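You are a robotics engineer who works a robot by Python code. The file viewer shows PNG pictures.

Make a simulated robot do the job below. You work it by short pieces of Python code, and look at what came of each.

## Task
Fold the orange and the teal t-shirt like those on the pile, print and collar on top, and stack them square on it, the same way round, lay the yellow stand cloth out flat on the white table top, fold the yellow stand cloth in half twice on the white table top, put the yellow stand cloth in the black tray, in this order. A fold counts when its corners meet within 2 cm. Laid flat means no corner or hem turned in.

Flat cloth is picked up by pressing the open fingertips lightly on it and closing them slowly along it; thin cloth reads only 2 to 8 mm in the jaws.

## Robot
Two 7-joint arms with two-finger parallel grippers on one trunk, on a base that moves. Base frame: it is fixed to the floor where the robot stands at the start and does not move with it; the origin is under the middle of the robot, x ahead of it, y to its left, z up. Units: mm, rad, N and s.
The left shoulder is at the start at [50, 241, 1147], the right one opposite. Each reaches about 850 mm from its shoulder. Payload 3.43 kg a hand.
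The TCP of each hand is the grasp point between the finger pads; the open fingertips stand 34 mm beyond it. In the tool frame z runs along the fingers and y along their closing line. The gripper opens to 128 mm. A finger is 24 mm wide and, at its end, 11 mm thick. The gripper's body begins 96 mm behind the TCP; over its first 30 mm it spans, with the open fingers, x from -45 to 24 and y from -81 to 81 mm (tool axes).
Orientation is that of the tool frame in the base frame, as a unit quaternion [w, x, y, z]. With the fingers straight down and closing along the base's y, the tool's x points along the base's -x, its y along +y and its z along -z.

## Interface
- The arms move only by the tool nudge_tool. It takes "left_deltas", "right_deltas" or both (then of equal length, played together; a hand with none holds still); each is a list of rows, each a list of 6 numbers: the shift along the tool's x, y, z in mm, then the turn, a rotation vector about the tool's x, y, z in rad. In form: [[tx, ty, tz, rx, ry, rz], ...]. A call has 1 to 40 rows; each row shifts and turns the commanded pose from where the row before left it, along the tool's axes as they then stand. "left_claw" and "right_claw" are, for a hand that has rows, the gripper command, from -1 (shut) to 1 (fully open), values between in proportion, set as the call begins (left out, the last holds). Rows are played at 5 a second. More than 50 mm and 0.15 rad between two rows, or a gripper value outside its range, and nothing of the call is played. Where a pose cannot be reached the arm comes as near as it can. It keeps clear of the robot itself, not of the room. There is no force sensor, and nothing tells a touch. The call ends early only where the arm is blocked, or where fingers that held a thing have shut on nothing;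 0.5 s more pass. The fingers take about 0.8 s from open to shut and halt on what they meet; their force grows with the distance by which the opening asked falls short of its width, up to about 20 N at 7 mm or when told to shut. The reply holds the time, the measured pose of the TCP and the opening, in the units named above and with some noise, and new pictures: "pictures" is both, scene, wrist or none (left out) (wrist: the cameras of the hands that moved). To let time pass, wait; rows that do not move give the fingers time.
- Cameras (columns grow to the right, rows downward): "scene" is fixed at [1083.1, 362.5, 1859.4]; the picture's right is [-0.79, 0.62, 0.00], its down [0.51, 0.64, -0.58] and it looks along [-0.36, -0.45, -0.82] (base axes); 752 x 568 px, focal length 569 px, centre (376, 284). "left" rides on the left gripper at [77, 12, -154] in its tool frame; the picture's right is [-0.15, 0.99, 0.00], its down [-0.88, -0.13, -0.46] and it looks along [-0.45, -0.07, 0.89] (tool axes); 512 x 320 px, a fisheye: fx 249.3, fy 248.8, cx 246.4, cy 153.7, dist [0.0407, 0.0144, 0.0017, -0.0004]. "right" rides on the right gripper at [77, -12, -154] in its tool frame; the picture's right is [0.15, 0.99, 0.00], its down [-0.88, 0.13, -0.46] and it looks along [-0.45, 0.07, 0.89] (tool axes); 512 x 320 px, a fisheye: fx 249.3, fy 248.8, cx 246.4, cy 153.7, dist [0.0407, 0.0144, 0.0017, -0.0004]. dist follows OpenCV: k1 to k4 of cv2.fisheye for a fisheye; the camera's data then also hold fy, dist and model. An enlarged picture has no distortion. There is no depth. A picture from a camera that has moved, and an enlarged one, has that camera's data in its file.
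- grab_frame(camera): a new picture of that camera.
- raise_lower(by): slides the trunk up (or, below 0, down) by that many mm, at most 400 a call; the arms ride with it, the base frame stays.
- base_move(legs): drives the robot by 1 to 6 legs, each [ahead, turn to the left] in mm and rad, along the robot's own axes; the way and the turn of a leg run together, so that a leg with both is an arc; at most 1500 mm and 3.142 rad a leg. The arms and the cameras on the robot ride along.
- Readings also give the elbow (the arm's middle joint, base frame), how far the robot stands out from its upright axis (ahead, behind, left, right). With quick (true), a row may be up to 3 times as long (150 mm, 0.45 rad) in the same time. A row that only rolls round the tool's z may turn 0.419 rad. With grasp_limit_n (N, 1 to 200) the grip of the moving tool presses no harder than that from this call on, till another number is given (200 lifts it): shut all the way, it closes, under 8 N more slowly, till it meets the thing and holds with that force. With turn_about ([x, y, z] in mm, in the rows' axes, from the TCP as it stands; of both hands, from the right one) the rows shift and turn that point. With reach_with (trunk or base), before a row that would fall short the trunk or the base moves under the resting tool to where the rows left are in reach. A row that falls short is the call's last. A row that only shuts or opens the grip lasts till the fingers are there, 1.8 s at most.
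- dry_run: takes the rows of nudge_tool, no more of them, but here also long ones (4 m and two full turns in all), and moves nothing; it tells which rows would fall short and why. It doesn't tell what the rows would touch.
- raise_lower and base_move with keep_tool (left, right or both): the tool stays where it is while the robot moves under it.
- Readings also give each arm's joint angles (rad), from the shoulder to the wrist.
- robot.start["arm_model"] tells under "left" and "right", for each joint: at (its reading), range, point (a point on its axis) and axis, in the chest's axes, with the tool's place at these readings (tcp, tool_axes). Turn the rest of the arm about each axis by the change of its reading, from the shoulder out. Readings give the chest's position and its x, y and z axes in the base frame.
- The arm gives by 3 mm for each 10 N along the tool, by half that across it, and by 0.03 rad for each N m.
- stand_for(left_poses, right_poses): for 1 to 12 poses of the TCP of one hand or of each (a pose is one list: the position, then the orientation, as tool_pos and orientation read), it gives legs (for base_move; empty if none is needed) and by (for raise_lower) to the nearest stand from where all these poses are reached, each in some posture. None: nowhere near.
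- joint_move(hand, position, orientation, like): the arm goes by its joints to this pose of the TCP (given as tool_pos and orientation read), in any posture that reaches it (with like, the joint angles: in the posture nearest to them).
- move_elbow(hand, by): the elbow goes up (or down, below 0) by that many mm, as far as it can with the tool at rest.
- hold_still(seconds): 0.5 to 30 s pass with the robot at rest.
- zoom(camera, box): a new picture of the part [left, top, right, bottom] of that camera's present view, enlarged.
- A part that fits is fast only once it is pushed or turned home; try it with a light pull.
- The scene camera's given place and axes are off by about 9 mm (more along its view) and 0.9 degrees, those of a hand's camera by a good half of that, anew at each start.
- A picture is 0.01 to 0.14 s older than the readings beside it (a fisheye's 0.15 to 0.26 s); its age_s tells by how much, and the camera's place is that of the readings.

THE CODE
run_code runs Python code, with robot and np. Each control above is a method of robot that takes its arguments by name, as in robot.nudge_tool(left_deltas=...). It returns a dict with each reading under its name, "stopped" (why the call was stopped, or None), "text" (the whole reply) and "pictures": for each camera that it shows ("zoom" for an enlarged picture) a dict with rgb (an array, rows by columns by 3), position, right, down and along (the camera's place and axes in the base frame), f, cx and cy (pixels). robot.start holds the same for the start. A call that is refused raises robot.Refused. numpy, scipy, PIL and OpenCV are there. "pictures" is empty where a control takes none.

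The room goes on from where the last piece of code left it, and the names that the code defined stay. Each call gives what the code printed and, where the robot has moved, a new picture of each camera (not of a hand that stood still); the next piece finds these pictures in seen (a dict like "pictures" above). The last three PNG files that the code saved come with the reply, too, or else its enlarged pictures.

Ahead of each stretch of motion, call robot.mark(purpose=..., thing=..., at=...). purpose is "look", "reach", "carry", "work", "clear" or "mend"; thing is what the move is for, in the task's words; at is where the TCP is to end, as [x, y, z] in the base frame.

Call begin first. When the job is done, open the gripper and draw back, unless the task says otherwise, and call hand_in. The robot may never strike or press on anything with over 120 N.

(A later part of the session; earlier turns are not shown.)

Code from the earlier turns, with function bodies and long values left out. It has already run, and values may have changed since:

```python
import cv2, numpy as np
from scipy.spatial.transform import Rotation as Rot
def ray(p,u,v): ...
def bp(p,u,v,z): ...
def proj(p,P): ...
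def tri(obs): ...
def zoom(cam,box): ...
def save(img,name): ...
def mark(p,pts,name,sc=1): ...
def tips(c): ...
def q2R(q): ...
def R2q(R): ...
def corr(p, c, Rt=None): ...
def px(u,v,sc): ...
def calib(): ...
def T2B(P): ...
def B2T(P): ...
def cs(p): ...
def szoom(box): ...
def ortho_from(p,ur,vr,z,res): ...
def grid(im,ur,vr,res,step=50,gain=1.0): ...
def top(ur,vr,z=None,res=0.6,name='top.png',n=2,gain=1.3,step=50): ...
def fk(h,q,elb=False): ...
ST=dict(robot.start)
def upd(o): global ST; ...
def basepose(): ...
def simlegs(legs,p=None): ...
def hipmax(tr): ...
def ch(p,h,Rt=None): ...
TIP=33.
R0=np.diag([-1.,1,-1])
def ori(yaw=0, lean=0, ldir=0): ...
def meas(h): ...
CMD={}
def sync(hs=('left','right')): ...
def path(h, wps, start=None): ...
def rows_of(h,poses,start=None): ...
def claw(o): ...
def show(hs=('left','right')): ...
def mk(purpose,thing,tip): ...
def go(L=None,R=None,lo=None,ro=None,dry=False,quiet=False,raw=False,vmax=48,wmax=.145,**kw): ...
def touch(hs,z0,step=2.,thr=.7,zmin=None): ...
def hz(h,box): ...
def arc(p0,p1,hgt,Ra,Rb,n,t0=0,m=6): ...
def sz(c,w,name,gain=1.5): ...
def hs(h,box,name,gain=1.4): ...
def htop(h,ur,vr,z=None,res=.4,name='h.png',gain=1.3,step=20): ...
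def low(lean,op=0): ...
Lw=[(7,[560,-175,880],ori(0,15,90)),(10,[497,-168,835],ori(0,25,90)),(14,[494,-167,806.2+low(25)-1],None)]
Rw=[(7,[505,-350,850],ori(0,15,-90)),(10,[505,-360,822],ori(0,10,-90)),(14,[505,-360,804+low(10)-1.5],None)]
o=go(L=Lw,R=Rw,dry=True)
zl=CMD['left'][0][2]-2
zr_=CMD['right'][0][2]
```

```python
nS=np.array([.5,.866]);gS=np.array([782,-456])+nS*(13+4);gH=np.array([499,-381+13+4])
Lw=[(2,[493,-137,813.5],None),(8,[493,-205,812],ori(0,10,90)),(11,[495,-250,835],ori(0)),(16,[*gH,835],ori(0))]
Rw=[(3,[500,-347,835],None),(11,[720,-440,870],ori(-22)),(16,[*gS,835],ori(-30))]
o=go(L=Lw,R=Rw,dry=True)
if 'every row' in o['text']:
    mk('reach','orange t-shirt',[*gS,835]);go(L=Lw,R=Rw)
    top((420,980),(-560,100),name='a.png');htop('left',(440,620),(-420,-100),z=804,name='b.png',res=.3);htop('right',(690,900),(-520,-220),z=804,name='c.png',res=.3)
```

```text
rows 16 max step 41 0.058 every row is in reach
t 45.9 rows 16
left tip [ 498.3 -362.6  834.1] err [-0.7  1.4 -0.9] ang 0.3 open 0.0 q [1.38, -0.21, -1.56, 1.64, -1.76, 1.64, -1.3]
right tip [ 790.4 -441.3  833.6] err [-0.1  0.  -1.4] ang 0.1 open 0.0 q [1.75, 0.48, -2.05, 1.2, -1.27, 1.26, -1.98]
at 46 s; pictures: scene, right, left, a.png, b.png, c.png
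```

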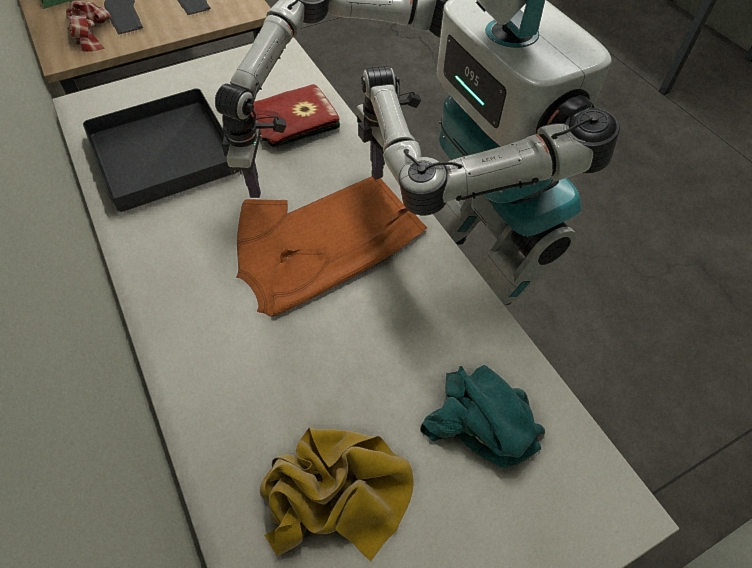

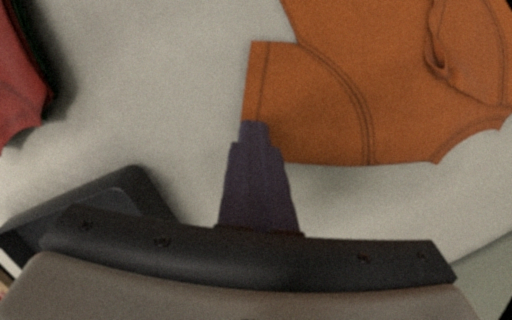

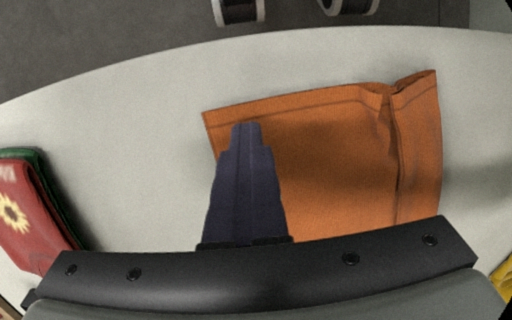

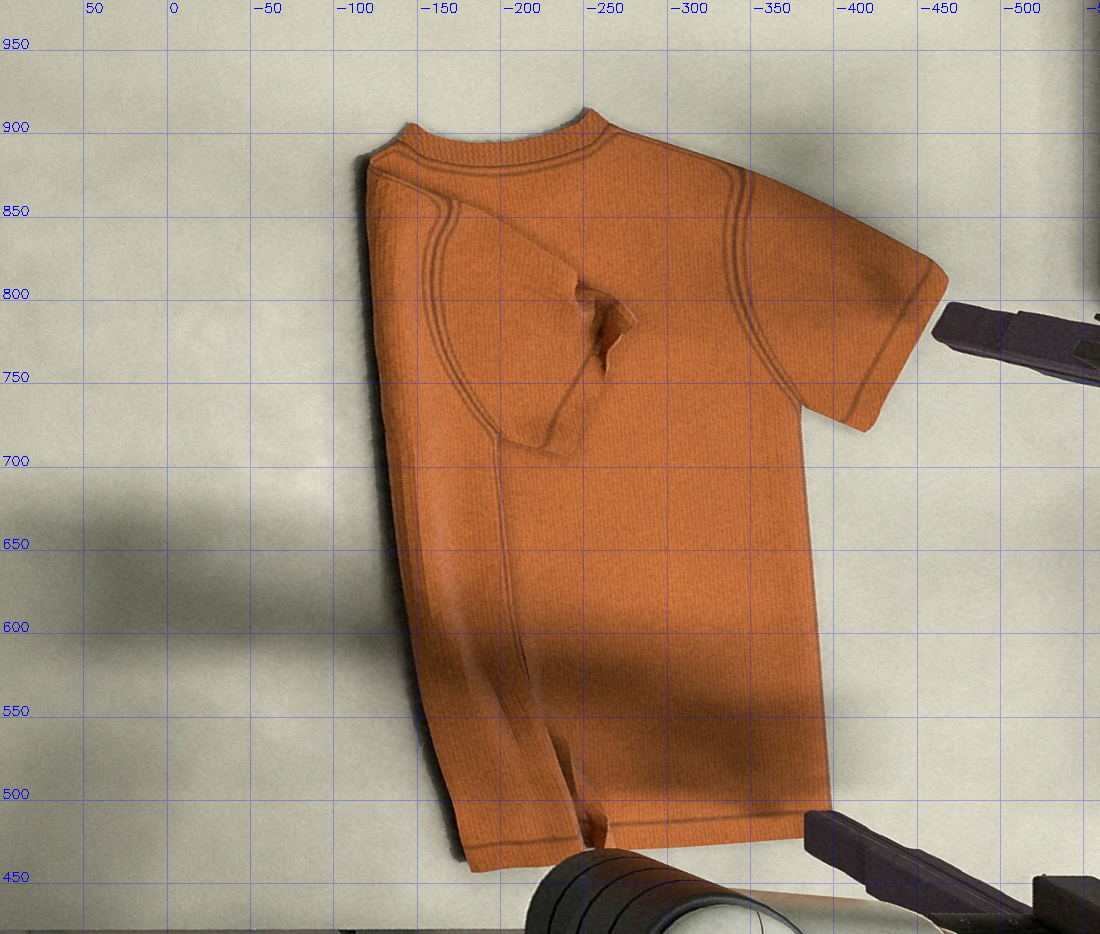

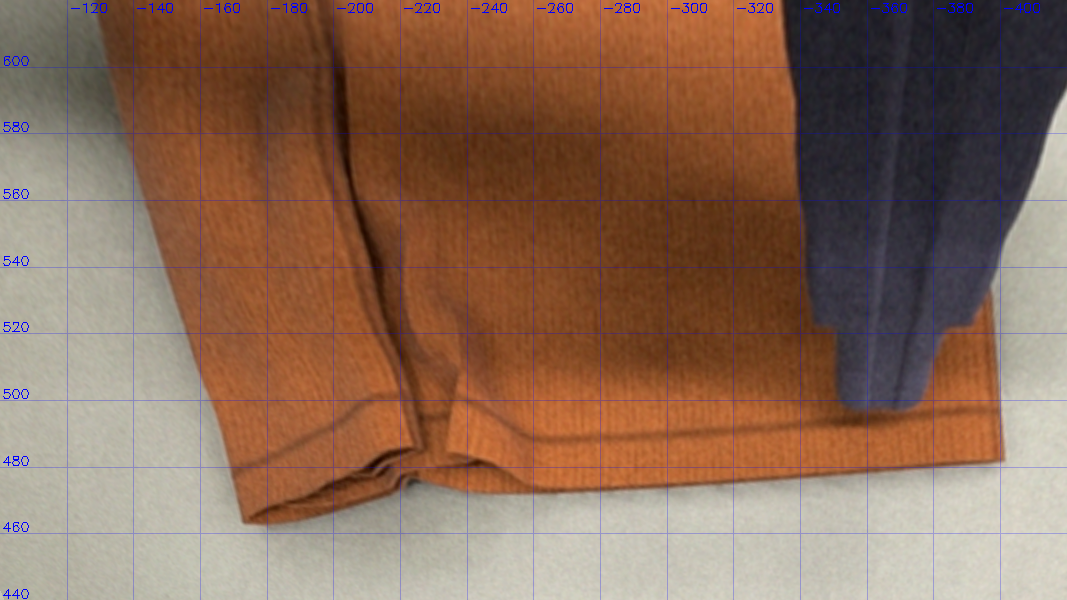

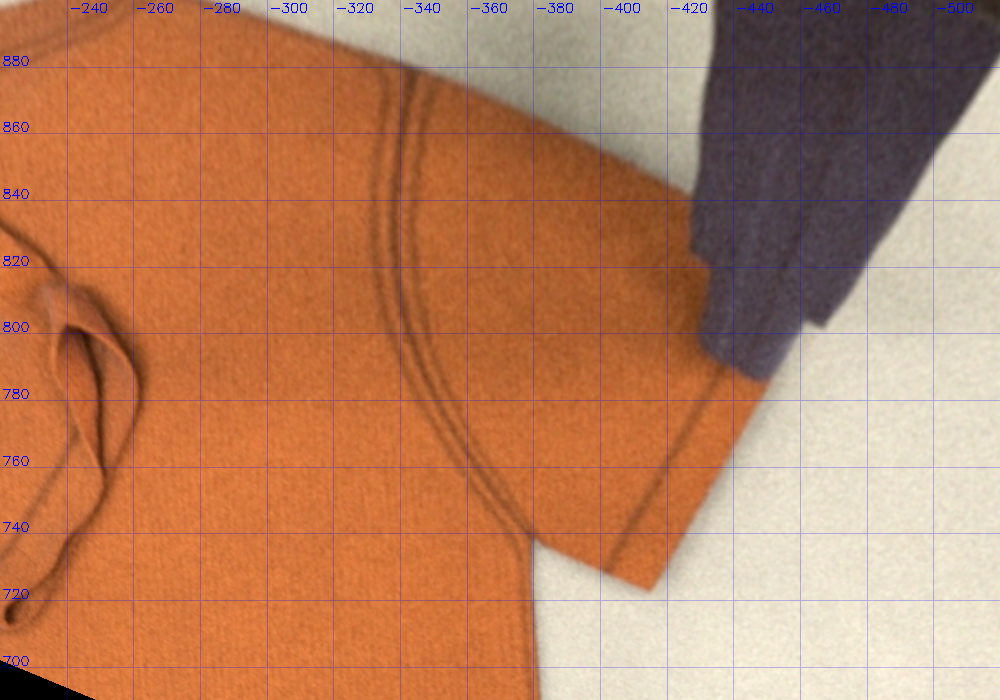

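```python
sync()
gS=np.array([787,-454])+nS*17;gH=np.array([502,-383.])
mk('reach','orange t-shirt',[*gS,804])
go(L=[(3,[*gH,815],ori(4.5)),(6,[*gH,802.3],None)],R=[(3,[*gS,815],ori(-29)),(6,[*gS,802.3],None)],lo=26,ro=26)
hs('left',[190,80,310,200],'a.png');hs('right',[190,80,310,200],'b.png');
```

```text
t 47.3 rows 6
left tip [ 502.  -382.8  803.6] err [-0.   0.2  1.3] ang 0.3 open 25.8 q [1.33, -0.26, -1.62, 1.54, -1.81, 1.57, -1.26]
right tip [ 795.5 -439.2  804.5] err [-0.   0.1  2.2] ang 0.1 open 25.8 q [1.68, 0.45, -2.05, 1.14, -1.29, 1.23, -2.02]
at 47 s; pictures: scene, right, left, a.png, b.png
```

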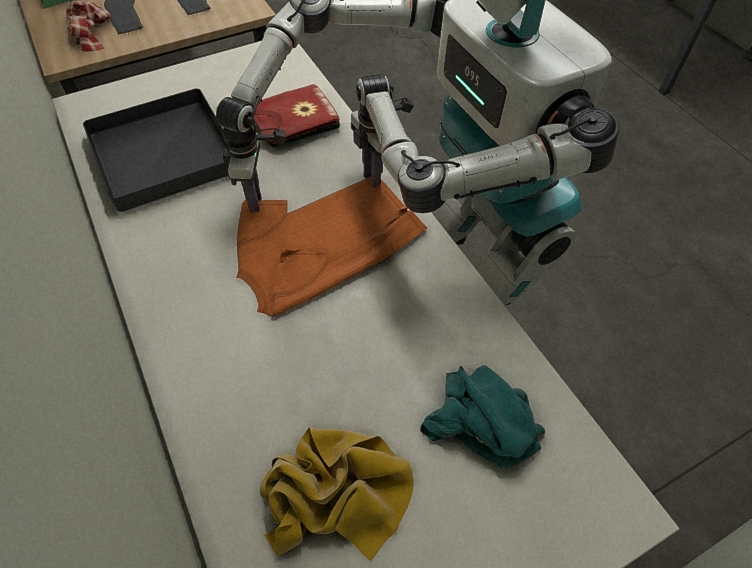

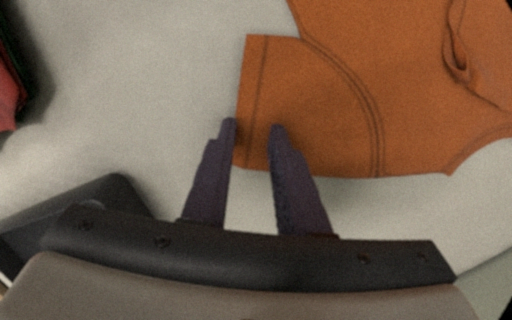

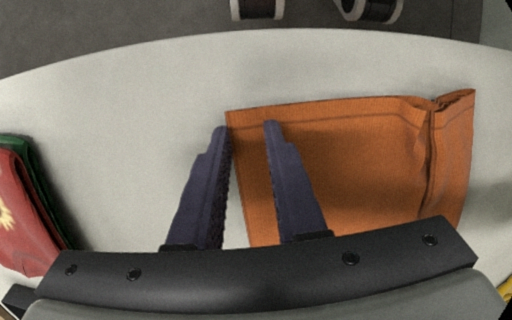

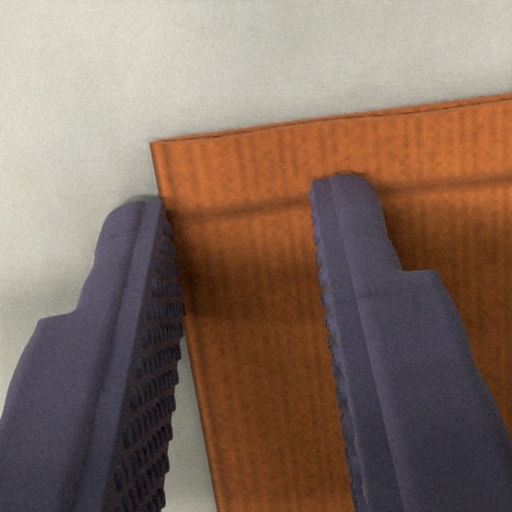

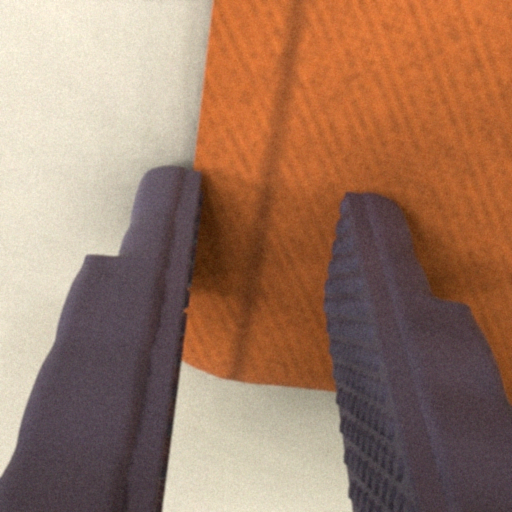

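```python
t0=ST['t']
go(L=[(1,None,None)],R=[(1,[*gS,802.8],None)],lo=0,ro=0,grasp_limit_n=6);print(ST['t']-t0)
hs('left',[190,80,310,200],'a.png');hs('right',[190,80,310,200],'b.png');top((420,980),(-560,100),name='c.png');
```

```text
t 49.3 rows 1
left tip [ 501.9 -382.9  803.9] err [-0.1  0.1  1.6] ang 0.3 open 6.1 q [1.33, -0.27, -1.62, 1.54, -1.81, 1.58, -1.26]
right tip [ 795.3 -439.   804.4] err [-0.2  0.3  1.6] ang 0.2 open 1.7 q [1.68, 0.45, -2.05, 1.14, -1.29, 1.23, -2.02]
2.0
at 50 s; pictures: scene, right, left, a.png, b.png, c.png
```

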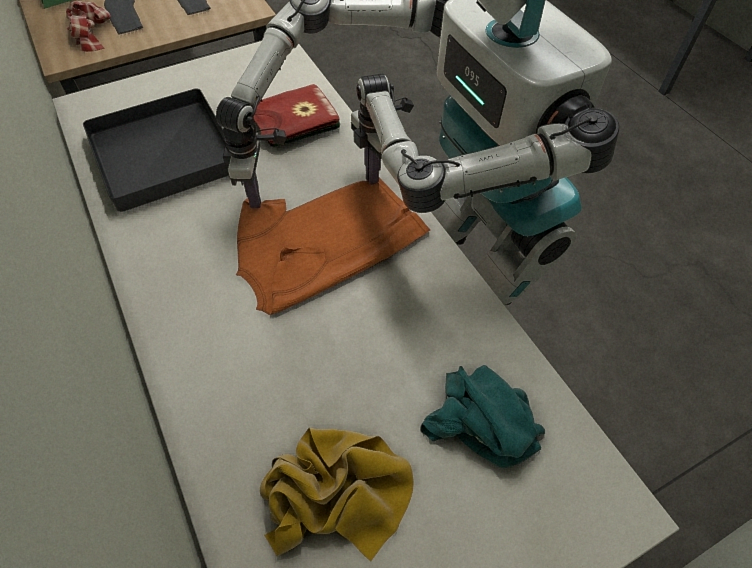

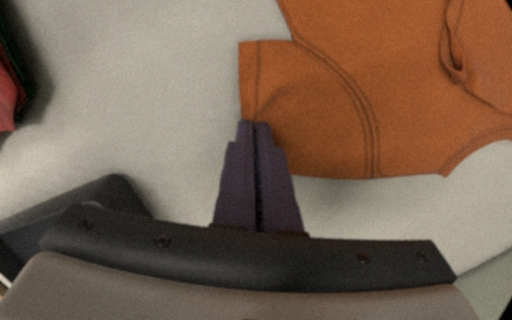

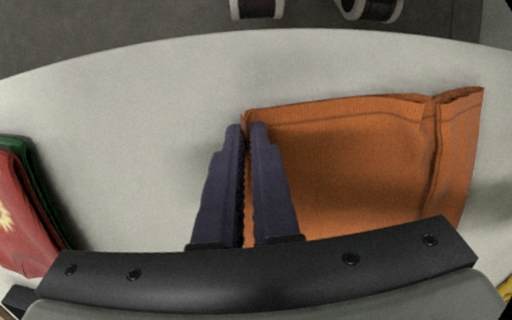

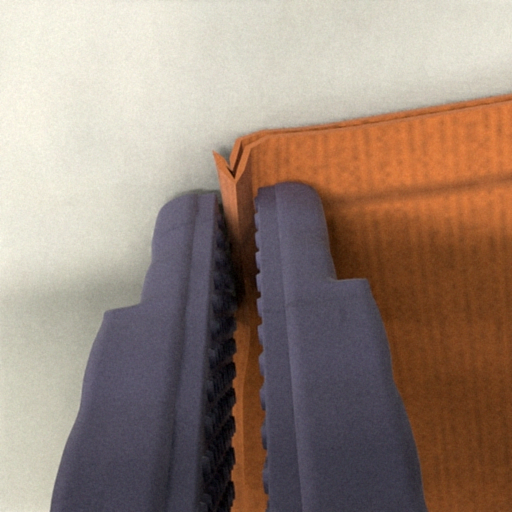

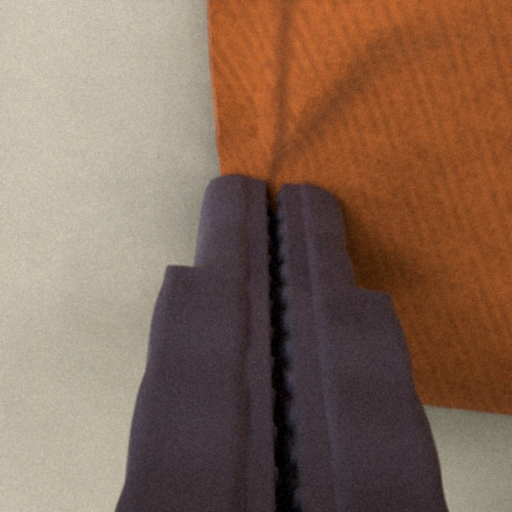

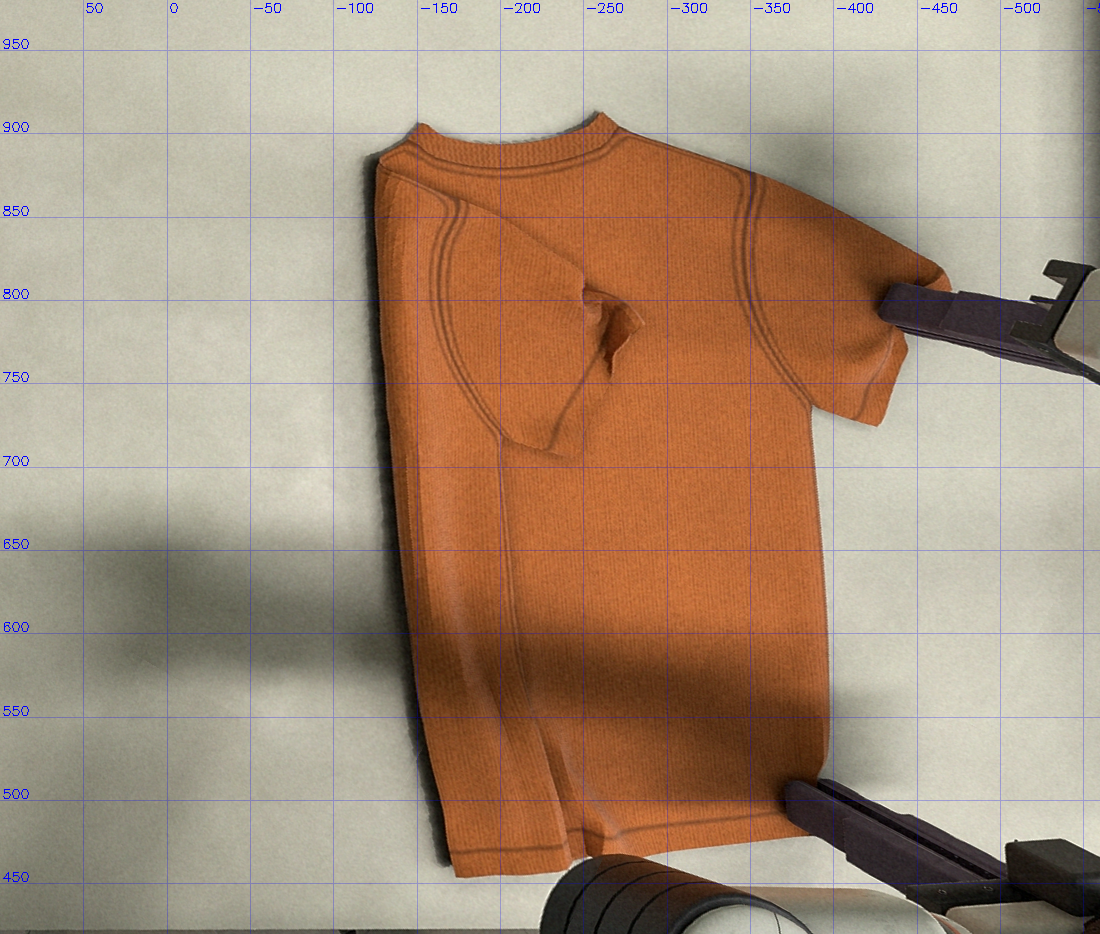

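```python
def tent(p0,n2,Lm,zend,xend,Ra,Rb,n,zb=804.,drop=3):
    # p0 start tip, n2 unit 2-vector towards the fold line, Lm distance to it; end xend past it at height zend
    p0=np.array(p0,float);n3=np.r_[n2,0];f=p0+n3*Lm;f[2]=zb
    rv=Rot.from_matrix(Ra.T@Rb).as_rotvec();Rf=lambda a:Ra@Rot.from_rotvec(rv*a).as_matrix()
    H=Lm-drop;e=f+n3*xend;e[2]=zend;ap=f+[0,0,H]
    q1=f-n3*Lm*.55+[0,0,Lm*.52]
    return [(int(round(n*.25)),q1,Rf(.15)),(int(round(n*.5)),ap-[0,0,H*.06],Rf(.4)),(int(round(n*.75)),(ap+e)/2,Rf(.7)),(n,e,Rb)]
n2=np.array([np.sin(np.radians(4.2)),np.cos(np.radians(4.2))])
Lw=tent(CMD['left'][0],n2,55,818,44,ori(4.5),ori(4.5,30,86),22)
Rw=tent(CMD['right'][0],n2,134,826,120,ori(-29),ori(33,28,148),22)
o=go(L=Lw,R=Rw,dry=True)
if 'every row' in o['text']:
    mk('work','orange t-shirt',Rw[-1][1]);go(L=Lw,R=Rw,grasp_limit_n=15)
    top((420,980),(-560,100),name='a.png');
```

```text
rows 22 max step 21 0.071 every row is in reach
t 54.6 rows 22
left tip [ 509.1 -283.4  817.7] err [-0.1  0.8 -0.3] ang 0.1 open 3.7 q [1.13, 0.52, -1.5, 2.2, -1.97, 1.15, -1.42]
right tip [ 813.4 -186.4  827. ] err [-0.7 -0.5  1. ] ang 0.4 open 1.4 q [1.65, -0.28, -2.06, 0.92, -1.68, 1.3, -2.46]
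at 55 s; pictures: scene, right, left, a.png
```

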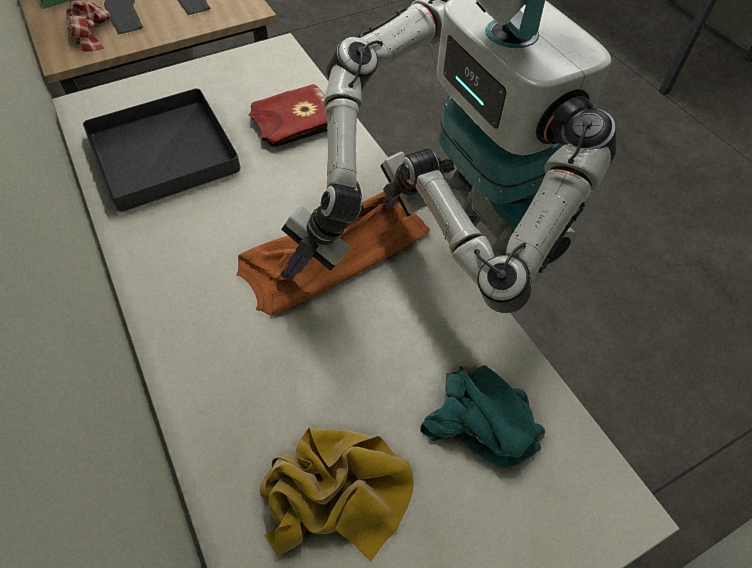

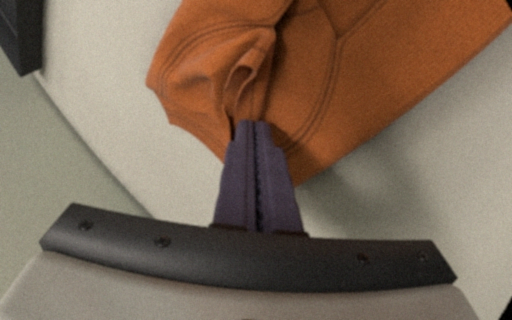

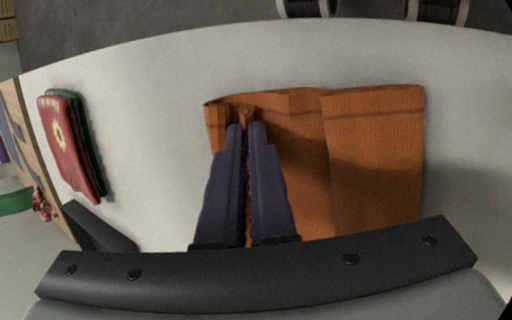

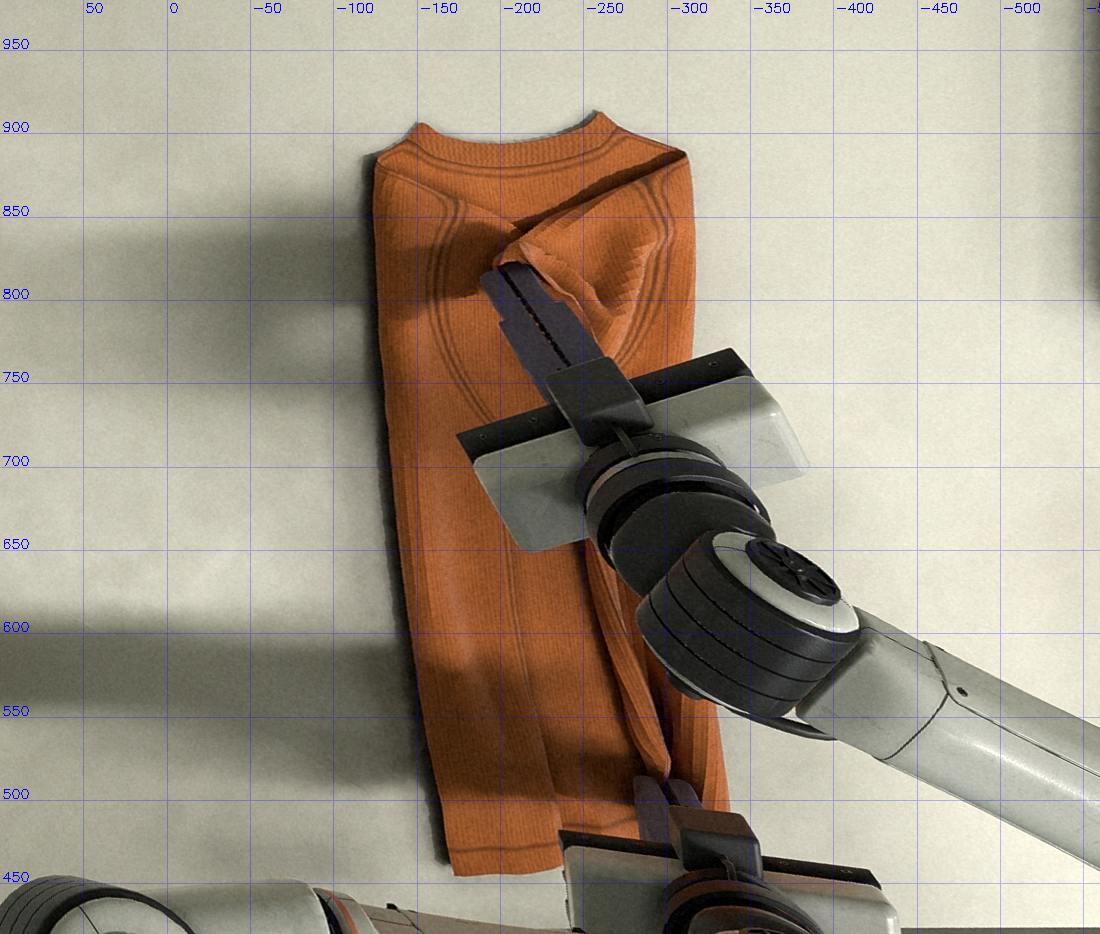

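```python
pl=CMD['left'][0]+np.r_[n2*12,0];pr=CMD['right'][0]+np.r_[n2*13,-2]
go(L=[(4,pl,ori(4.5,36,86))],R=[(4,pr,ori(33,28,150))])
mk('clear','orange t-shirt',pr+[-40,10,70])
go(L=[(3,pl+[0,0,2],None),(6,pl+[0,14,22],None),(10,pl+[10,40,75],ori(4.5,25,86))],R=[(3,None,None),(6,pr+[-10,8,22],None),(10,pr+[-70,-20,100],ori(25,20,170))],lo=20,ro=20,grasp_limit_n=200)
top((420,980),(-460,0),name='a.png',res=.5);htop('left',(440,700),(-380,-100),z=808,name='b.png',res=.3);htop('right',(660,930),(-360,-80),z=810,name='c.png',res=.3)
```

```text
t 59.1 rows 4
left tip [ 510.4 -272.   818.3] err [0.3 0.3 0.3] ang 0.2 open 3.7 q [1.07, 0.65, -1.48, 2.23, -1.96, 1.02, -1.52]
right tip [ 814.3 -173.5  825.7] err [-0.8 -0.5  1.7] ang 0.2 open 1.4 q [1.64, -0.31, -2.06, 0.86, -1.68, 1.29, -2.47]
t 62.3 rows 10
left tip [ 519.8 -230.8  893.5] err [-0.3  1.5  0.5] ang 0.3 open 19.7 q [1.32, 0.63, -1.37, 2.29, -1.69, 1.3, -1.44]
right tip [ 744.8 -193.5  925.2] err [-0.2 -0.5  1.2] ang 0.3 open 20.4 q [1.81, 0.05, -1.77, 1.45, -1.66, 1.41, -2.17]
at 62 s; pictures: scene, right, left, a.png, b.png, c.png
```

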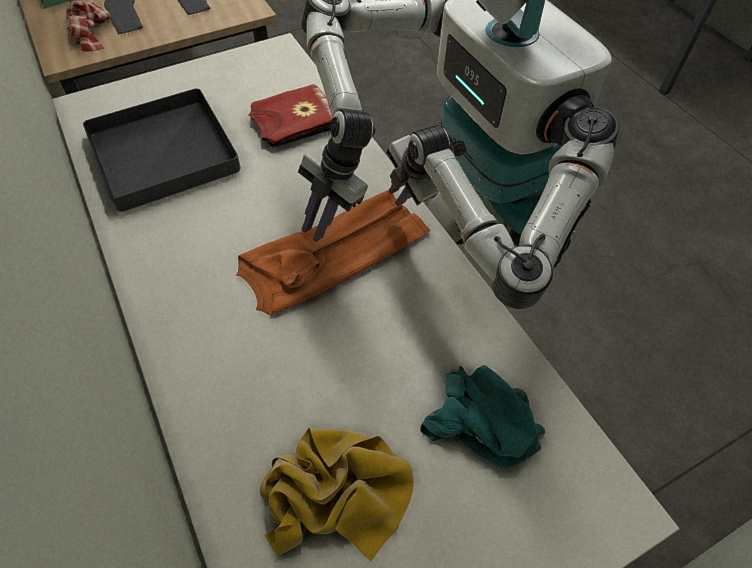

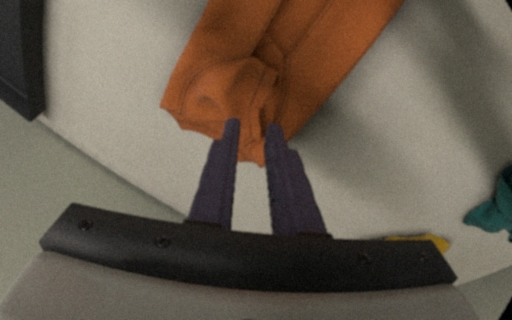

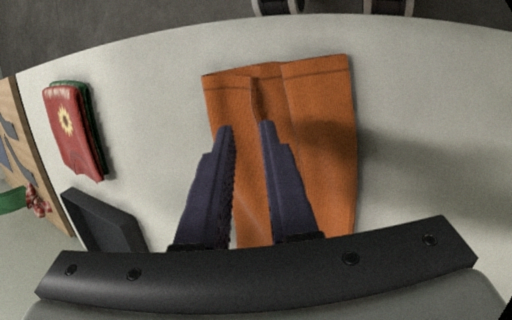

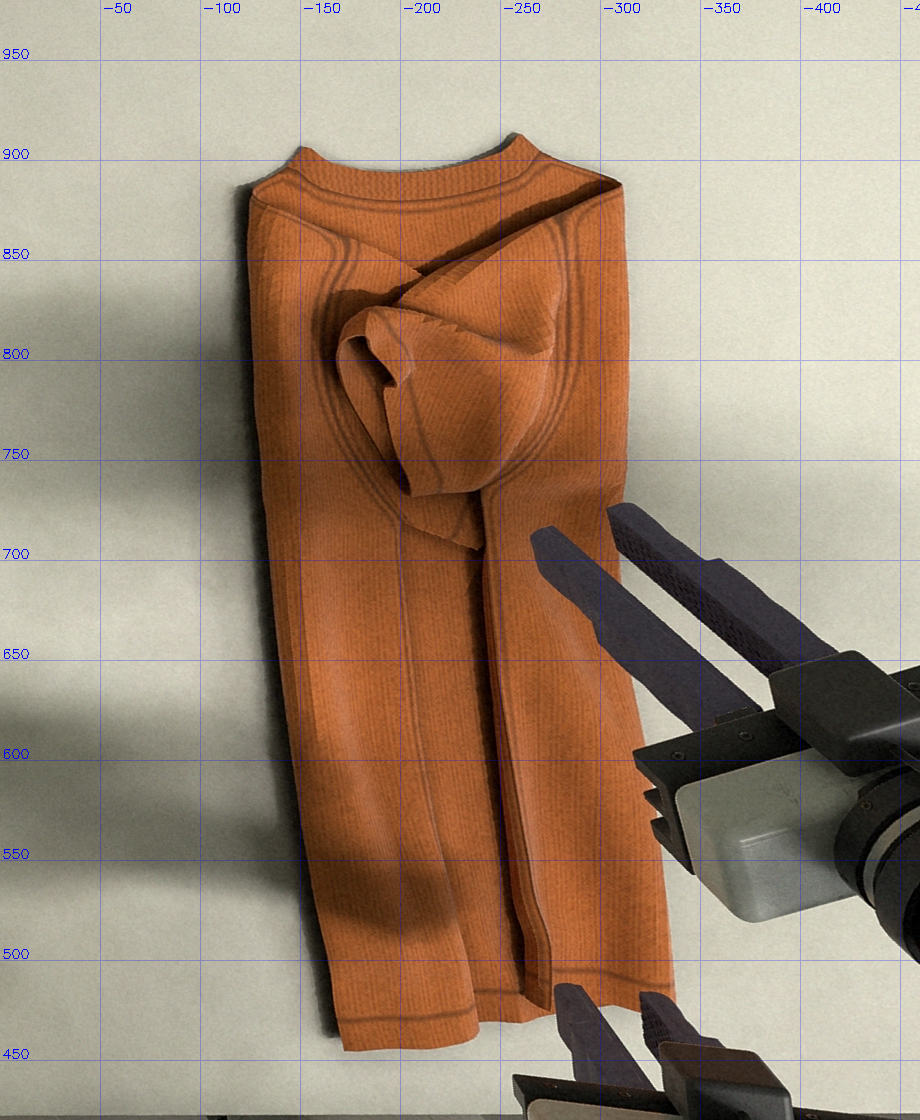

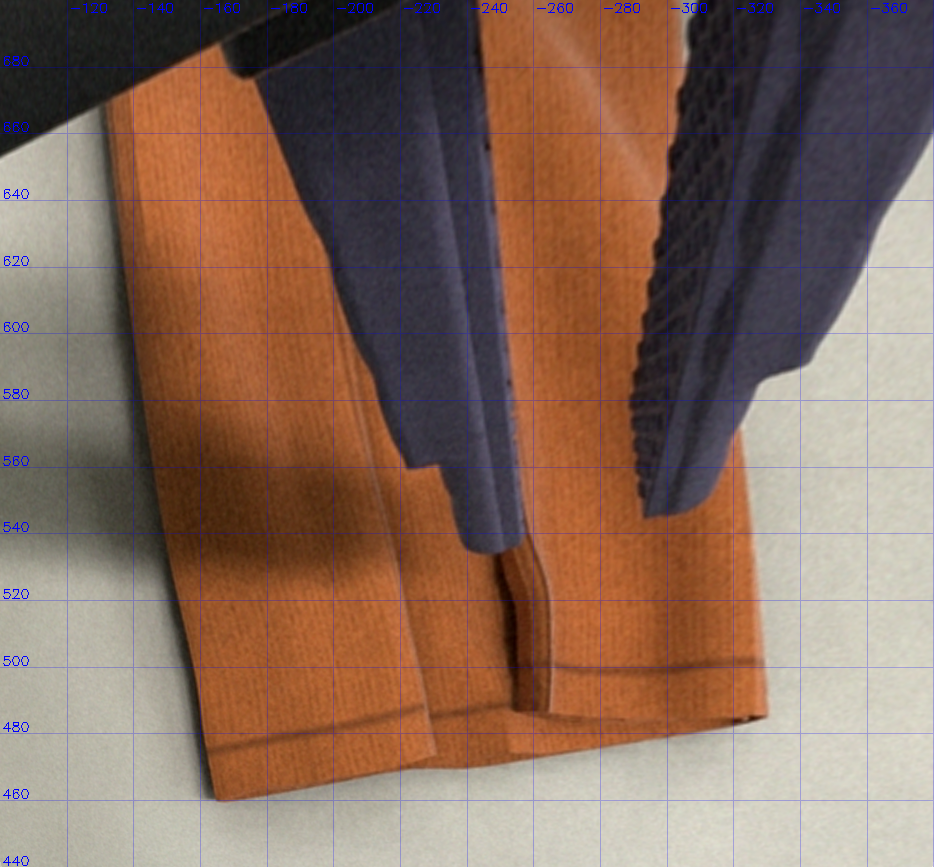

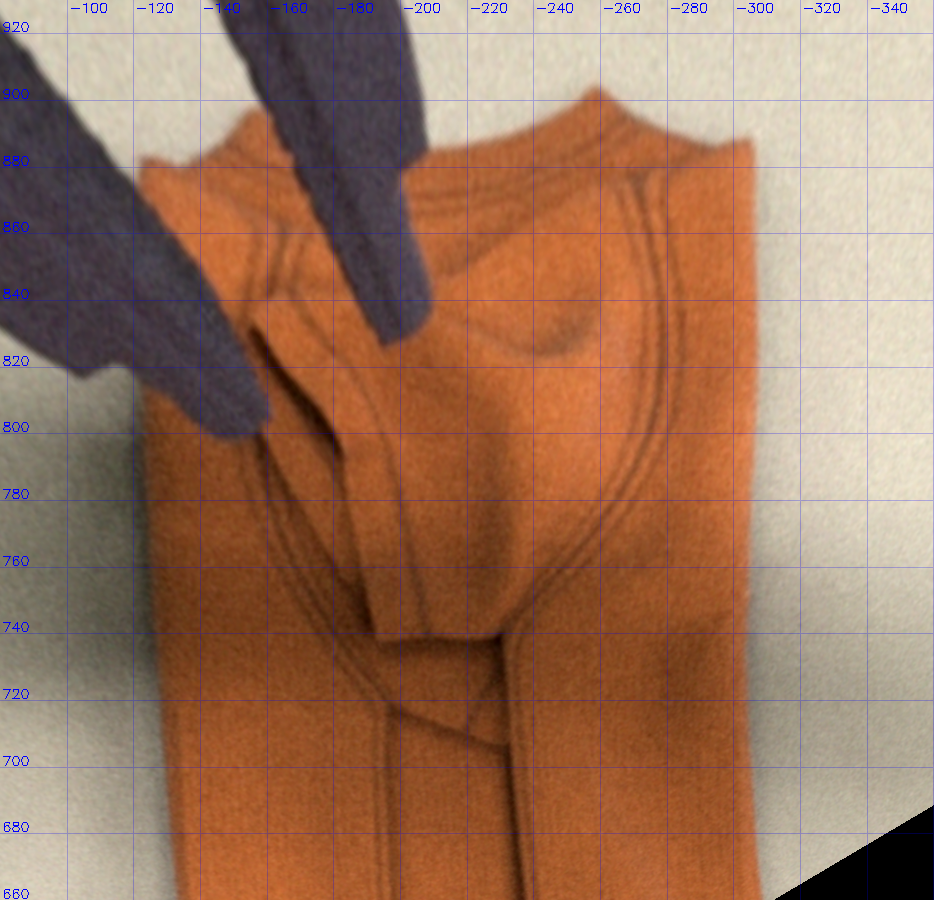

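```python
pA=sz([800,-220,815],125,'a.png');pB=hs('right',[150,30,330,210],'b.png');sz([520,-250,810],125,'c.png');
```

```text
at 62 s; pictures: a.png, b.png, c.png
```

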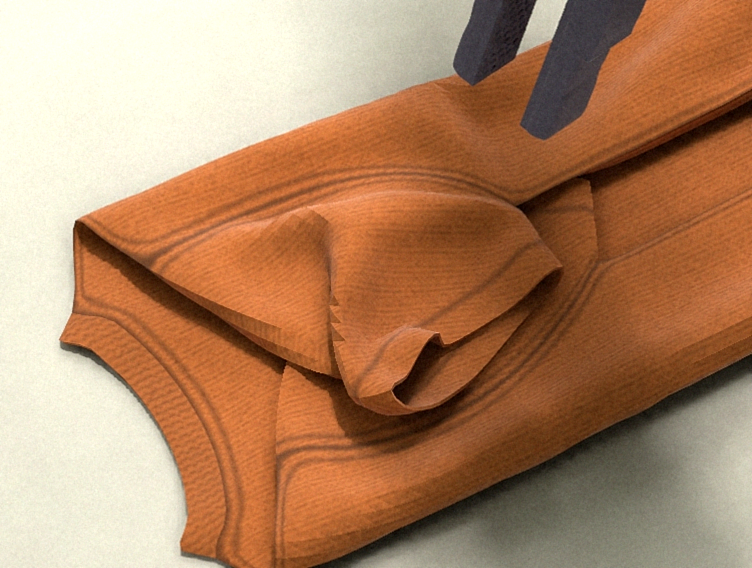

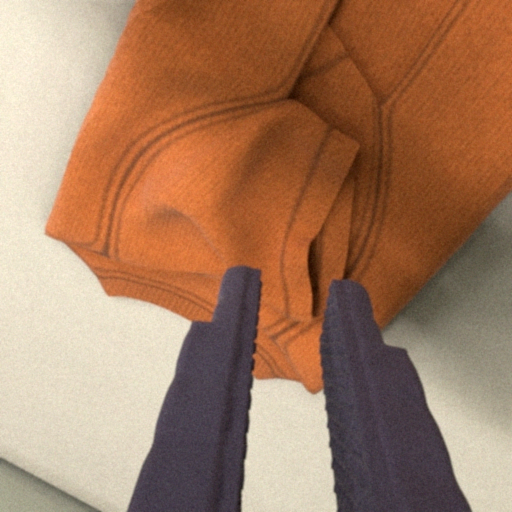

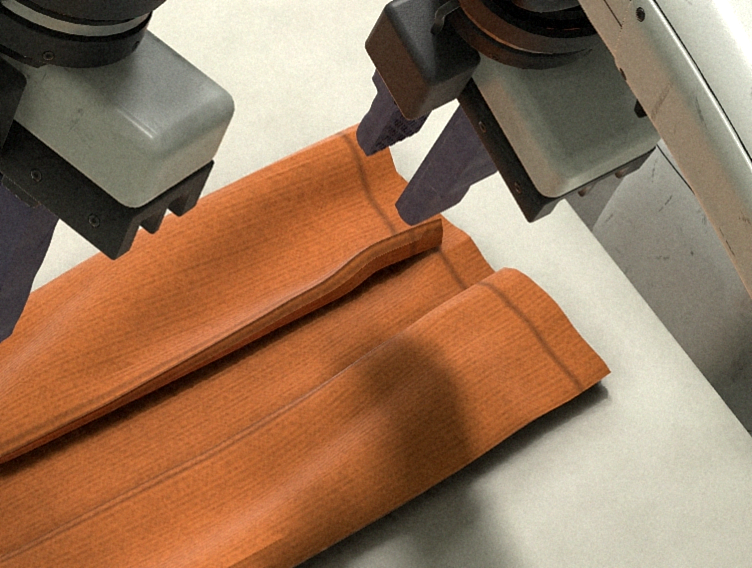

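```python
def T3(*obs):
    X,e=tri(obs);return B2T(X),e
print('lump',T3((pA,318,212),(pB,152,212)))
print('cuff low corner',T3((pA,562,268),(pB,360,147)))
print('cuff notch',T3((pA,441,334),(pB,316,240)))
print('armpit R',T3((pA,519,205),(pB,294,98)))
print('armpit L',T3((pA,600,262),(pB,381,108)))
print('shoulder R',T3((pA,78,220),(pB,46,232)))
print('collar R',T3((pA,60,342),(pB,106,292)))
```

```text
lump (array([ 811.9, -252.4,  832.6]), [np.float64(4.4), np.float64(4.4)])
cuff low corner (array([ 736.1, -193.3,  816.8]), [np.float64(0.2), np.float64(0.2)])
cuff notch (array([ 787.8, -183.8,  817.8]), [np.float64(1.9), np.float64(1.9)])
armpit R (array([ 737.2, -228.6,  815.2]), [np.float64(1.0), np.float64(1.0)])
armpit L (array([ 720.2, -195.1,  808.8]), [np.float64(0.0), np.float64(0.0)])
shoulder R (array([ 888.1, -304.8,  808.7]), [np.float64(0.4), np.float64(0.4)])
collar R (array([ 913.3, -261.1,  799.5]), [np.float64(0.7), np.float64(0.7)])
at 62 s; pictures: none, as the robot has not moved
```

```python
sync()
def ori2(yaw,fwd=0,side=0):
    # body leans by fwd (away from robot) and side (to the left), degrees
    v=np.array([np.tan(np.radians(fwd)),np.tan(np.radians(side))]);return ori(yaw,np.degrees(np.arctan(np.linalg.norm(v))),np.degrees(np.arctan2(v[1],v[0])))
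def rz(a): return Rot.from_euler('z',a,degrees=True).as_matrix()
def oriV(h,head,pitch,V):
    # closing line along heading; pitch = lean of the body towards +heading; V = outward splay; cameras face inwards
    s_=1 if h=='left' else -1
    return rz(head)@Rot.from_euler('y',pitch,degrees=True).as_matrix()@Rot.from_euler('x',-s_*V,degrees=True).as_matrix()@rz(90*s_)@R0
hL=np.array([476.1,-177.7]);hR=np.array([496.6,-312])
for V in(10,13,16,20):
    print(V)
    go(L=[(1,[500,-150,900],oriV('left',8.7,-6,25)),(2,[*hL,805],oriV('left',8.7,-6,V)),(3,[490,-160,1025],oriV('left',5,0,V)),(4,[750,-140,825],oriV('left',3,20,V))],
       R=[(1,[520,-340,900],oriV('right',8.7,-6,25)),(2,[*hR,805],oriV('right',8.7,-6,V)),(3,[502,-300,1025],oriV('right',5,0,V)),(4,[757,-285,825],oriV('right',3,20,V))],dry='coarse')
```

```text
10
rows 4 max step 339 1.977 left hand would fall short: row 1, 2 (row 1: joint 4 at its end (1 is at the shoulder); short by 29.0 mm and 0.506 rad; another posture of the arm reaches the last pose; with reach_with the robot looks for a place from which the rows are in reach)
13
rows 4 max step 339 1.977 left hand would fall short: row 1, 2 (row 1: joint 4 at its end (1 is at the shoulder); short by 29.0 mm and 0.506 rad; another posture of the arm reaches the last pose; with reach_with the robot looks for a place from which the rows are in reach)
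16
rows 4 max step 339 1.977 left hand would fall short: row 1, 2, 3 (row 1: joint 4 at its end (1 is at the shoulder); short by 29.0 mm and 0.506 rad; another posture of the arm reaches the last pose; with reach_with the robot looks for a place from which the rows are in reach)
20
rows 4 max step 339 1.977 left hand would fall short: row 1, 2, 3 (row 1: joint 4 at its end (1 is at the shoulder); short by 29.0 mm and 0.506 rad; another posture of the arm reaches the last pose; with reach_with the robot looks for a place from which the rows are in reach)
at 62 s; pictures: scene
```

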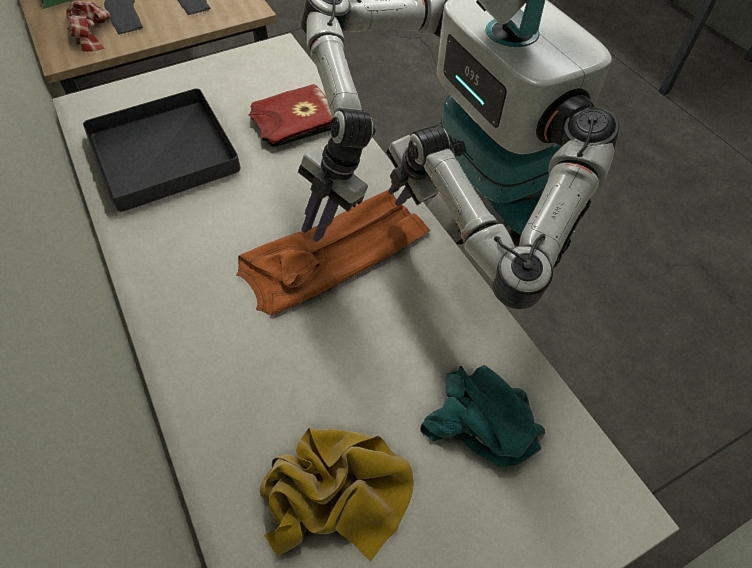

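```python
for V,pt in((8,0),(11,0),(14,0),(11,-4)):
    print(V,pt)
    go(L=[(1,[525,-170,860],oriV('left',0,0,15)),(2,[*hL,805],oriV('left',8.7,pt,V)),(3,[515,-170,880],oriV('left',5,3,V)),(4,[520,-160,1025],oriV('left',5,0,V)),(5,[750,-140,825],oriV('left',3,20,V))],
       R=[(1,[540,-340,900],oriV('right',8.7,0,20)),(2,[*hR,805],oriV('right',8.7,pt,V)),(3,[530,-307,880],oriV('right',5,3,V)),(4,[532,-300,1025],oriV('right',5,0,V)),(5,[757,-285,825],oriV('right',3,20,V))],dry='coarse')
```

```text
8 0
rows 5 max step 315 1.974 every row is in reach
11 0
rows 5 max step 315 1.974 every row is in reach
14 0
rows 5 max step 315 1.974 every row is in reach
11 -4
rows 5 max step 315 1.974 every row is in reach
at 62 s; pictures: scene
```

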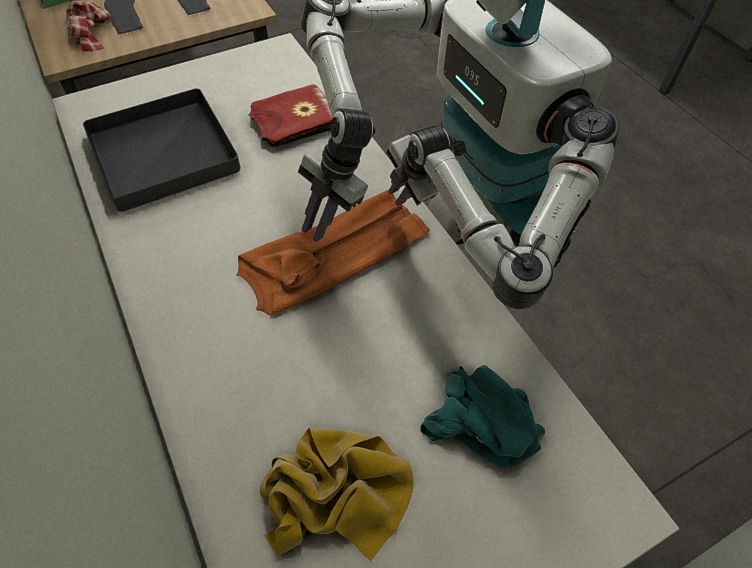

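```python
for V in(-6,0,4):
    go(L=[(1,[525,-170,860],oriV('left',0,0,15)),(2,[*hL,805],oriV('left',8.7,0,V))],
       R=[(1,[540,-340,900],oriV('right',8.7,0,20)),(2,[*hR,805],oriV('right',8.7,0,V))],dry='coarse')
p=szoom([290,130,440,250]);q,Q=meas('right');tcp=q-Q[:,2]*TIP
pts=[T2B(tcp+Q@np.array([x,-12,z])) for x in(60,80,100) for z in(-140,-160,-180)]
q,Q=meas('left');tcp=q-Q[:,2]*TIP
pts+=[T2B(tcp+Q@np.array([x,12,z])) for x in(60,80,100) for z in(-140,-160,-180)]
p['rgb']=np.clip(p['rgb']*1.6,0,255).astype(np.uint8);mark(p,pts,'a.png',2)
```

```text
rows 2 max step 251 1.974 left hand would fall short: row 2 (row 2: the arm would meet the other arm; short by 15.0 mm and 0.087 rad; another posture of the arm reaches the last pose; with reach_with the robot looks for a place from which the rows are in reach)
right hand would fall short: row 2 (row 2: the arm would meet the other arm; short by 20.0 mm and 0.087 rad; another posture of the arm reaches the last pose; with reach_with the robot looks for a place from which the rows are in reach)
rows 2 max step 251 1.974 every row is in reach
rows 2 max step 251 1.974 every row is in reach
at 62 s; pictures: scene, a.png
```

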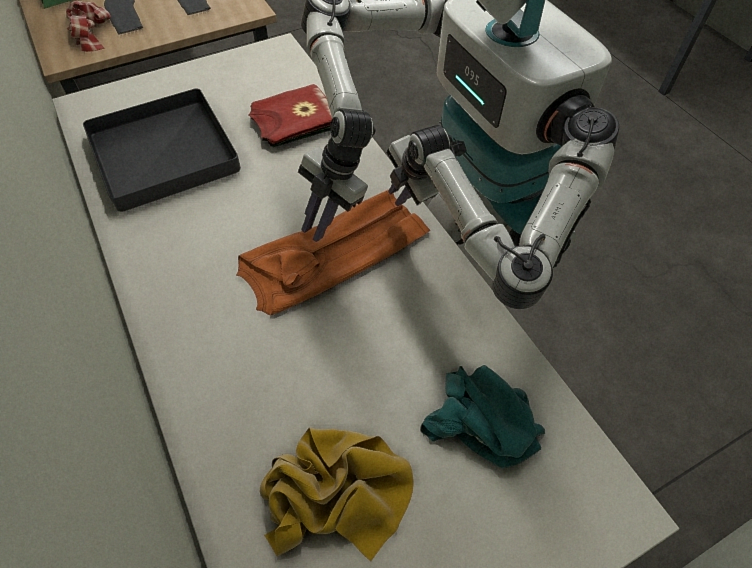

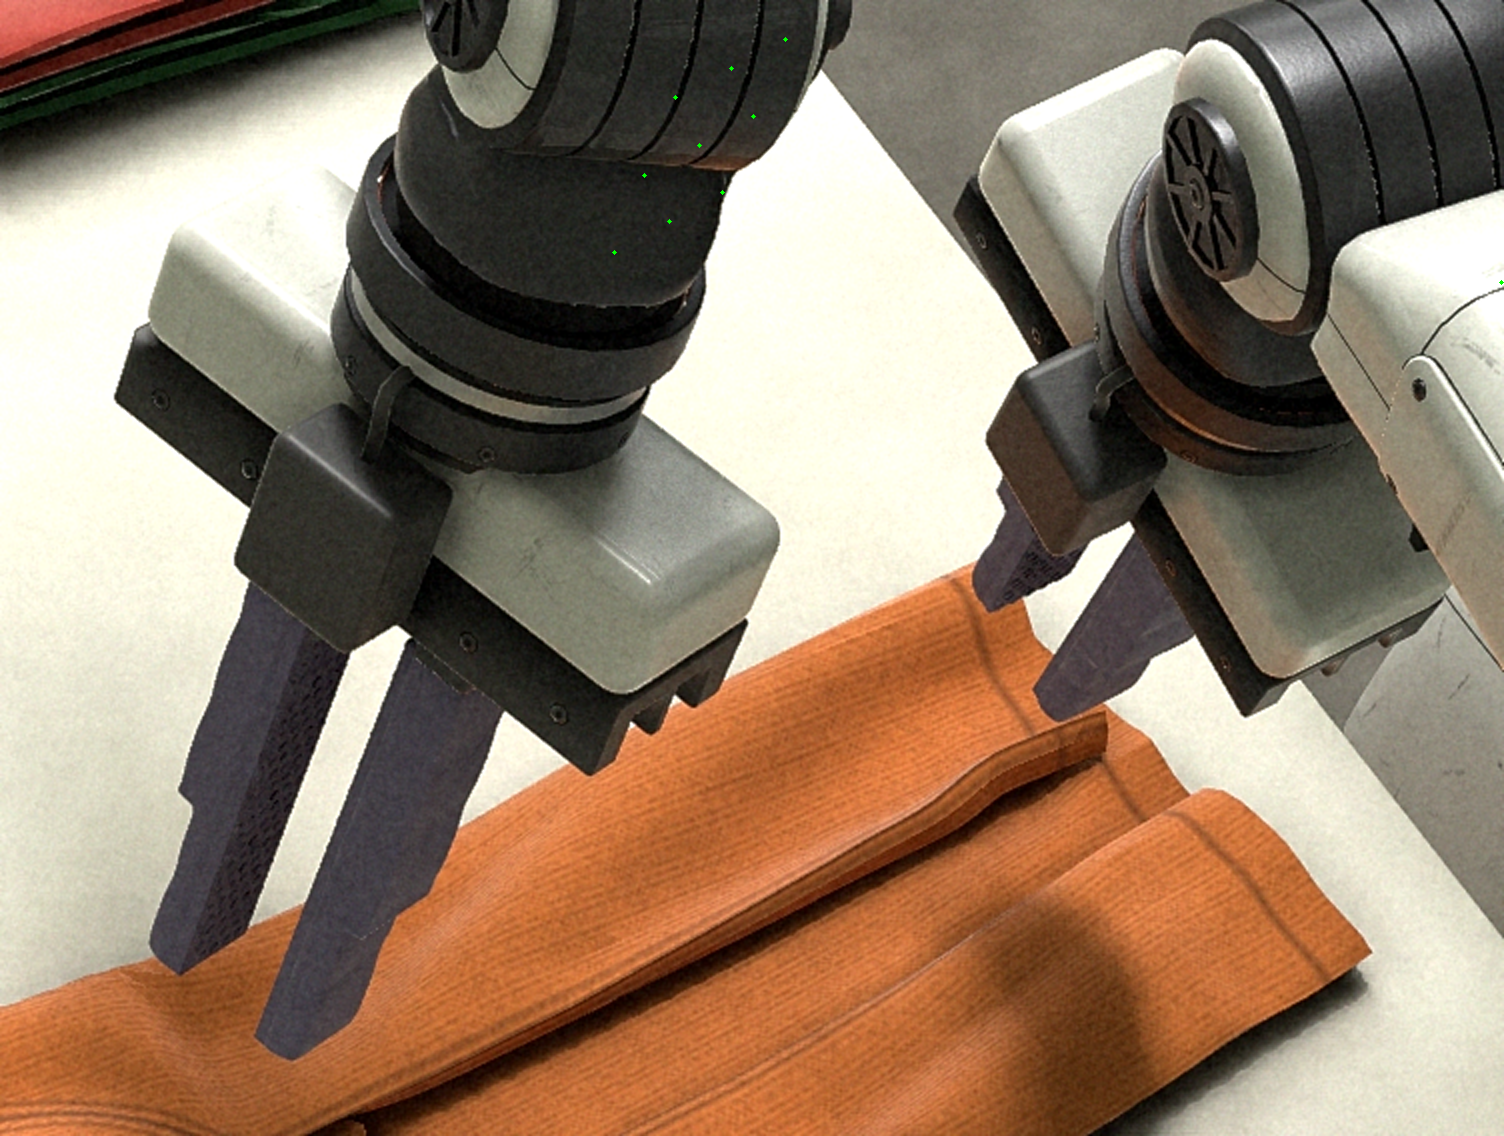

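```python
hL=np.array([476.1,-177.7]);hR=np.array([496.6,-312])
Lw=[(12,[525,-175,885],ori(70,14,90)),(24,[490,-172,860],oriV('left',8.7,-2,12)),(32,[*hL,828],oriV('left',8.7,-5,11))]
Rw=[(5,[803,-243,860],ori(5,10,190)),(9,[803,-249,813],ori(0,8,190)),(11,[803,-251,812],None),(15,[795,-256,865],ori(-5,8,200)),(26,[540,-320,880],oriV('right',8.7,0,13)),(32,[*hR,828],oriV('right',8.7,-5,11))]
o=go(L=Lw,R=Rw,dry=True)
if 'every row' in o['text']:
    mk('reach','orange t-shirt',[*hR,828]);go(L=Lw,R=Rw,lo=30,ro=30)
    top((420,980),(-460,0),name='a.png',res=.5);htop('left',(430,560),(-360,-130),z=807,name='b.png',res=.25);htop('right',(430,560),(-360,-130),z=807,name='c.png',res=.25)
```

```text
rows 32 max step 32 0.124 every row is in reach
t 69.2 rows 32
left tip [ 476.4 -178.5  828.1] err [ 0.3 -0.8  0.1] ang 0.3 open 29.6 q [1.22, 0.54, -1.54, 2.48, -2.04, 1.58, 0.47]
right tip [ 496.2 -311.1  828.6] err [-0.4  0.9  0.6] ang 0.3 open 30.3 q [1.61, 0.72, -1.87, 2.45, -1.86, 1.18, 0.04]
at 69 s; pictures: scene, right, left, a.png, b.png, c.png
```

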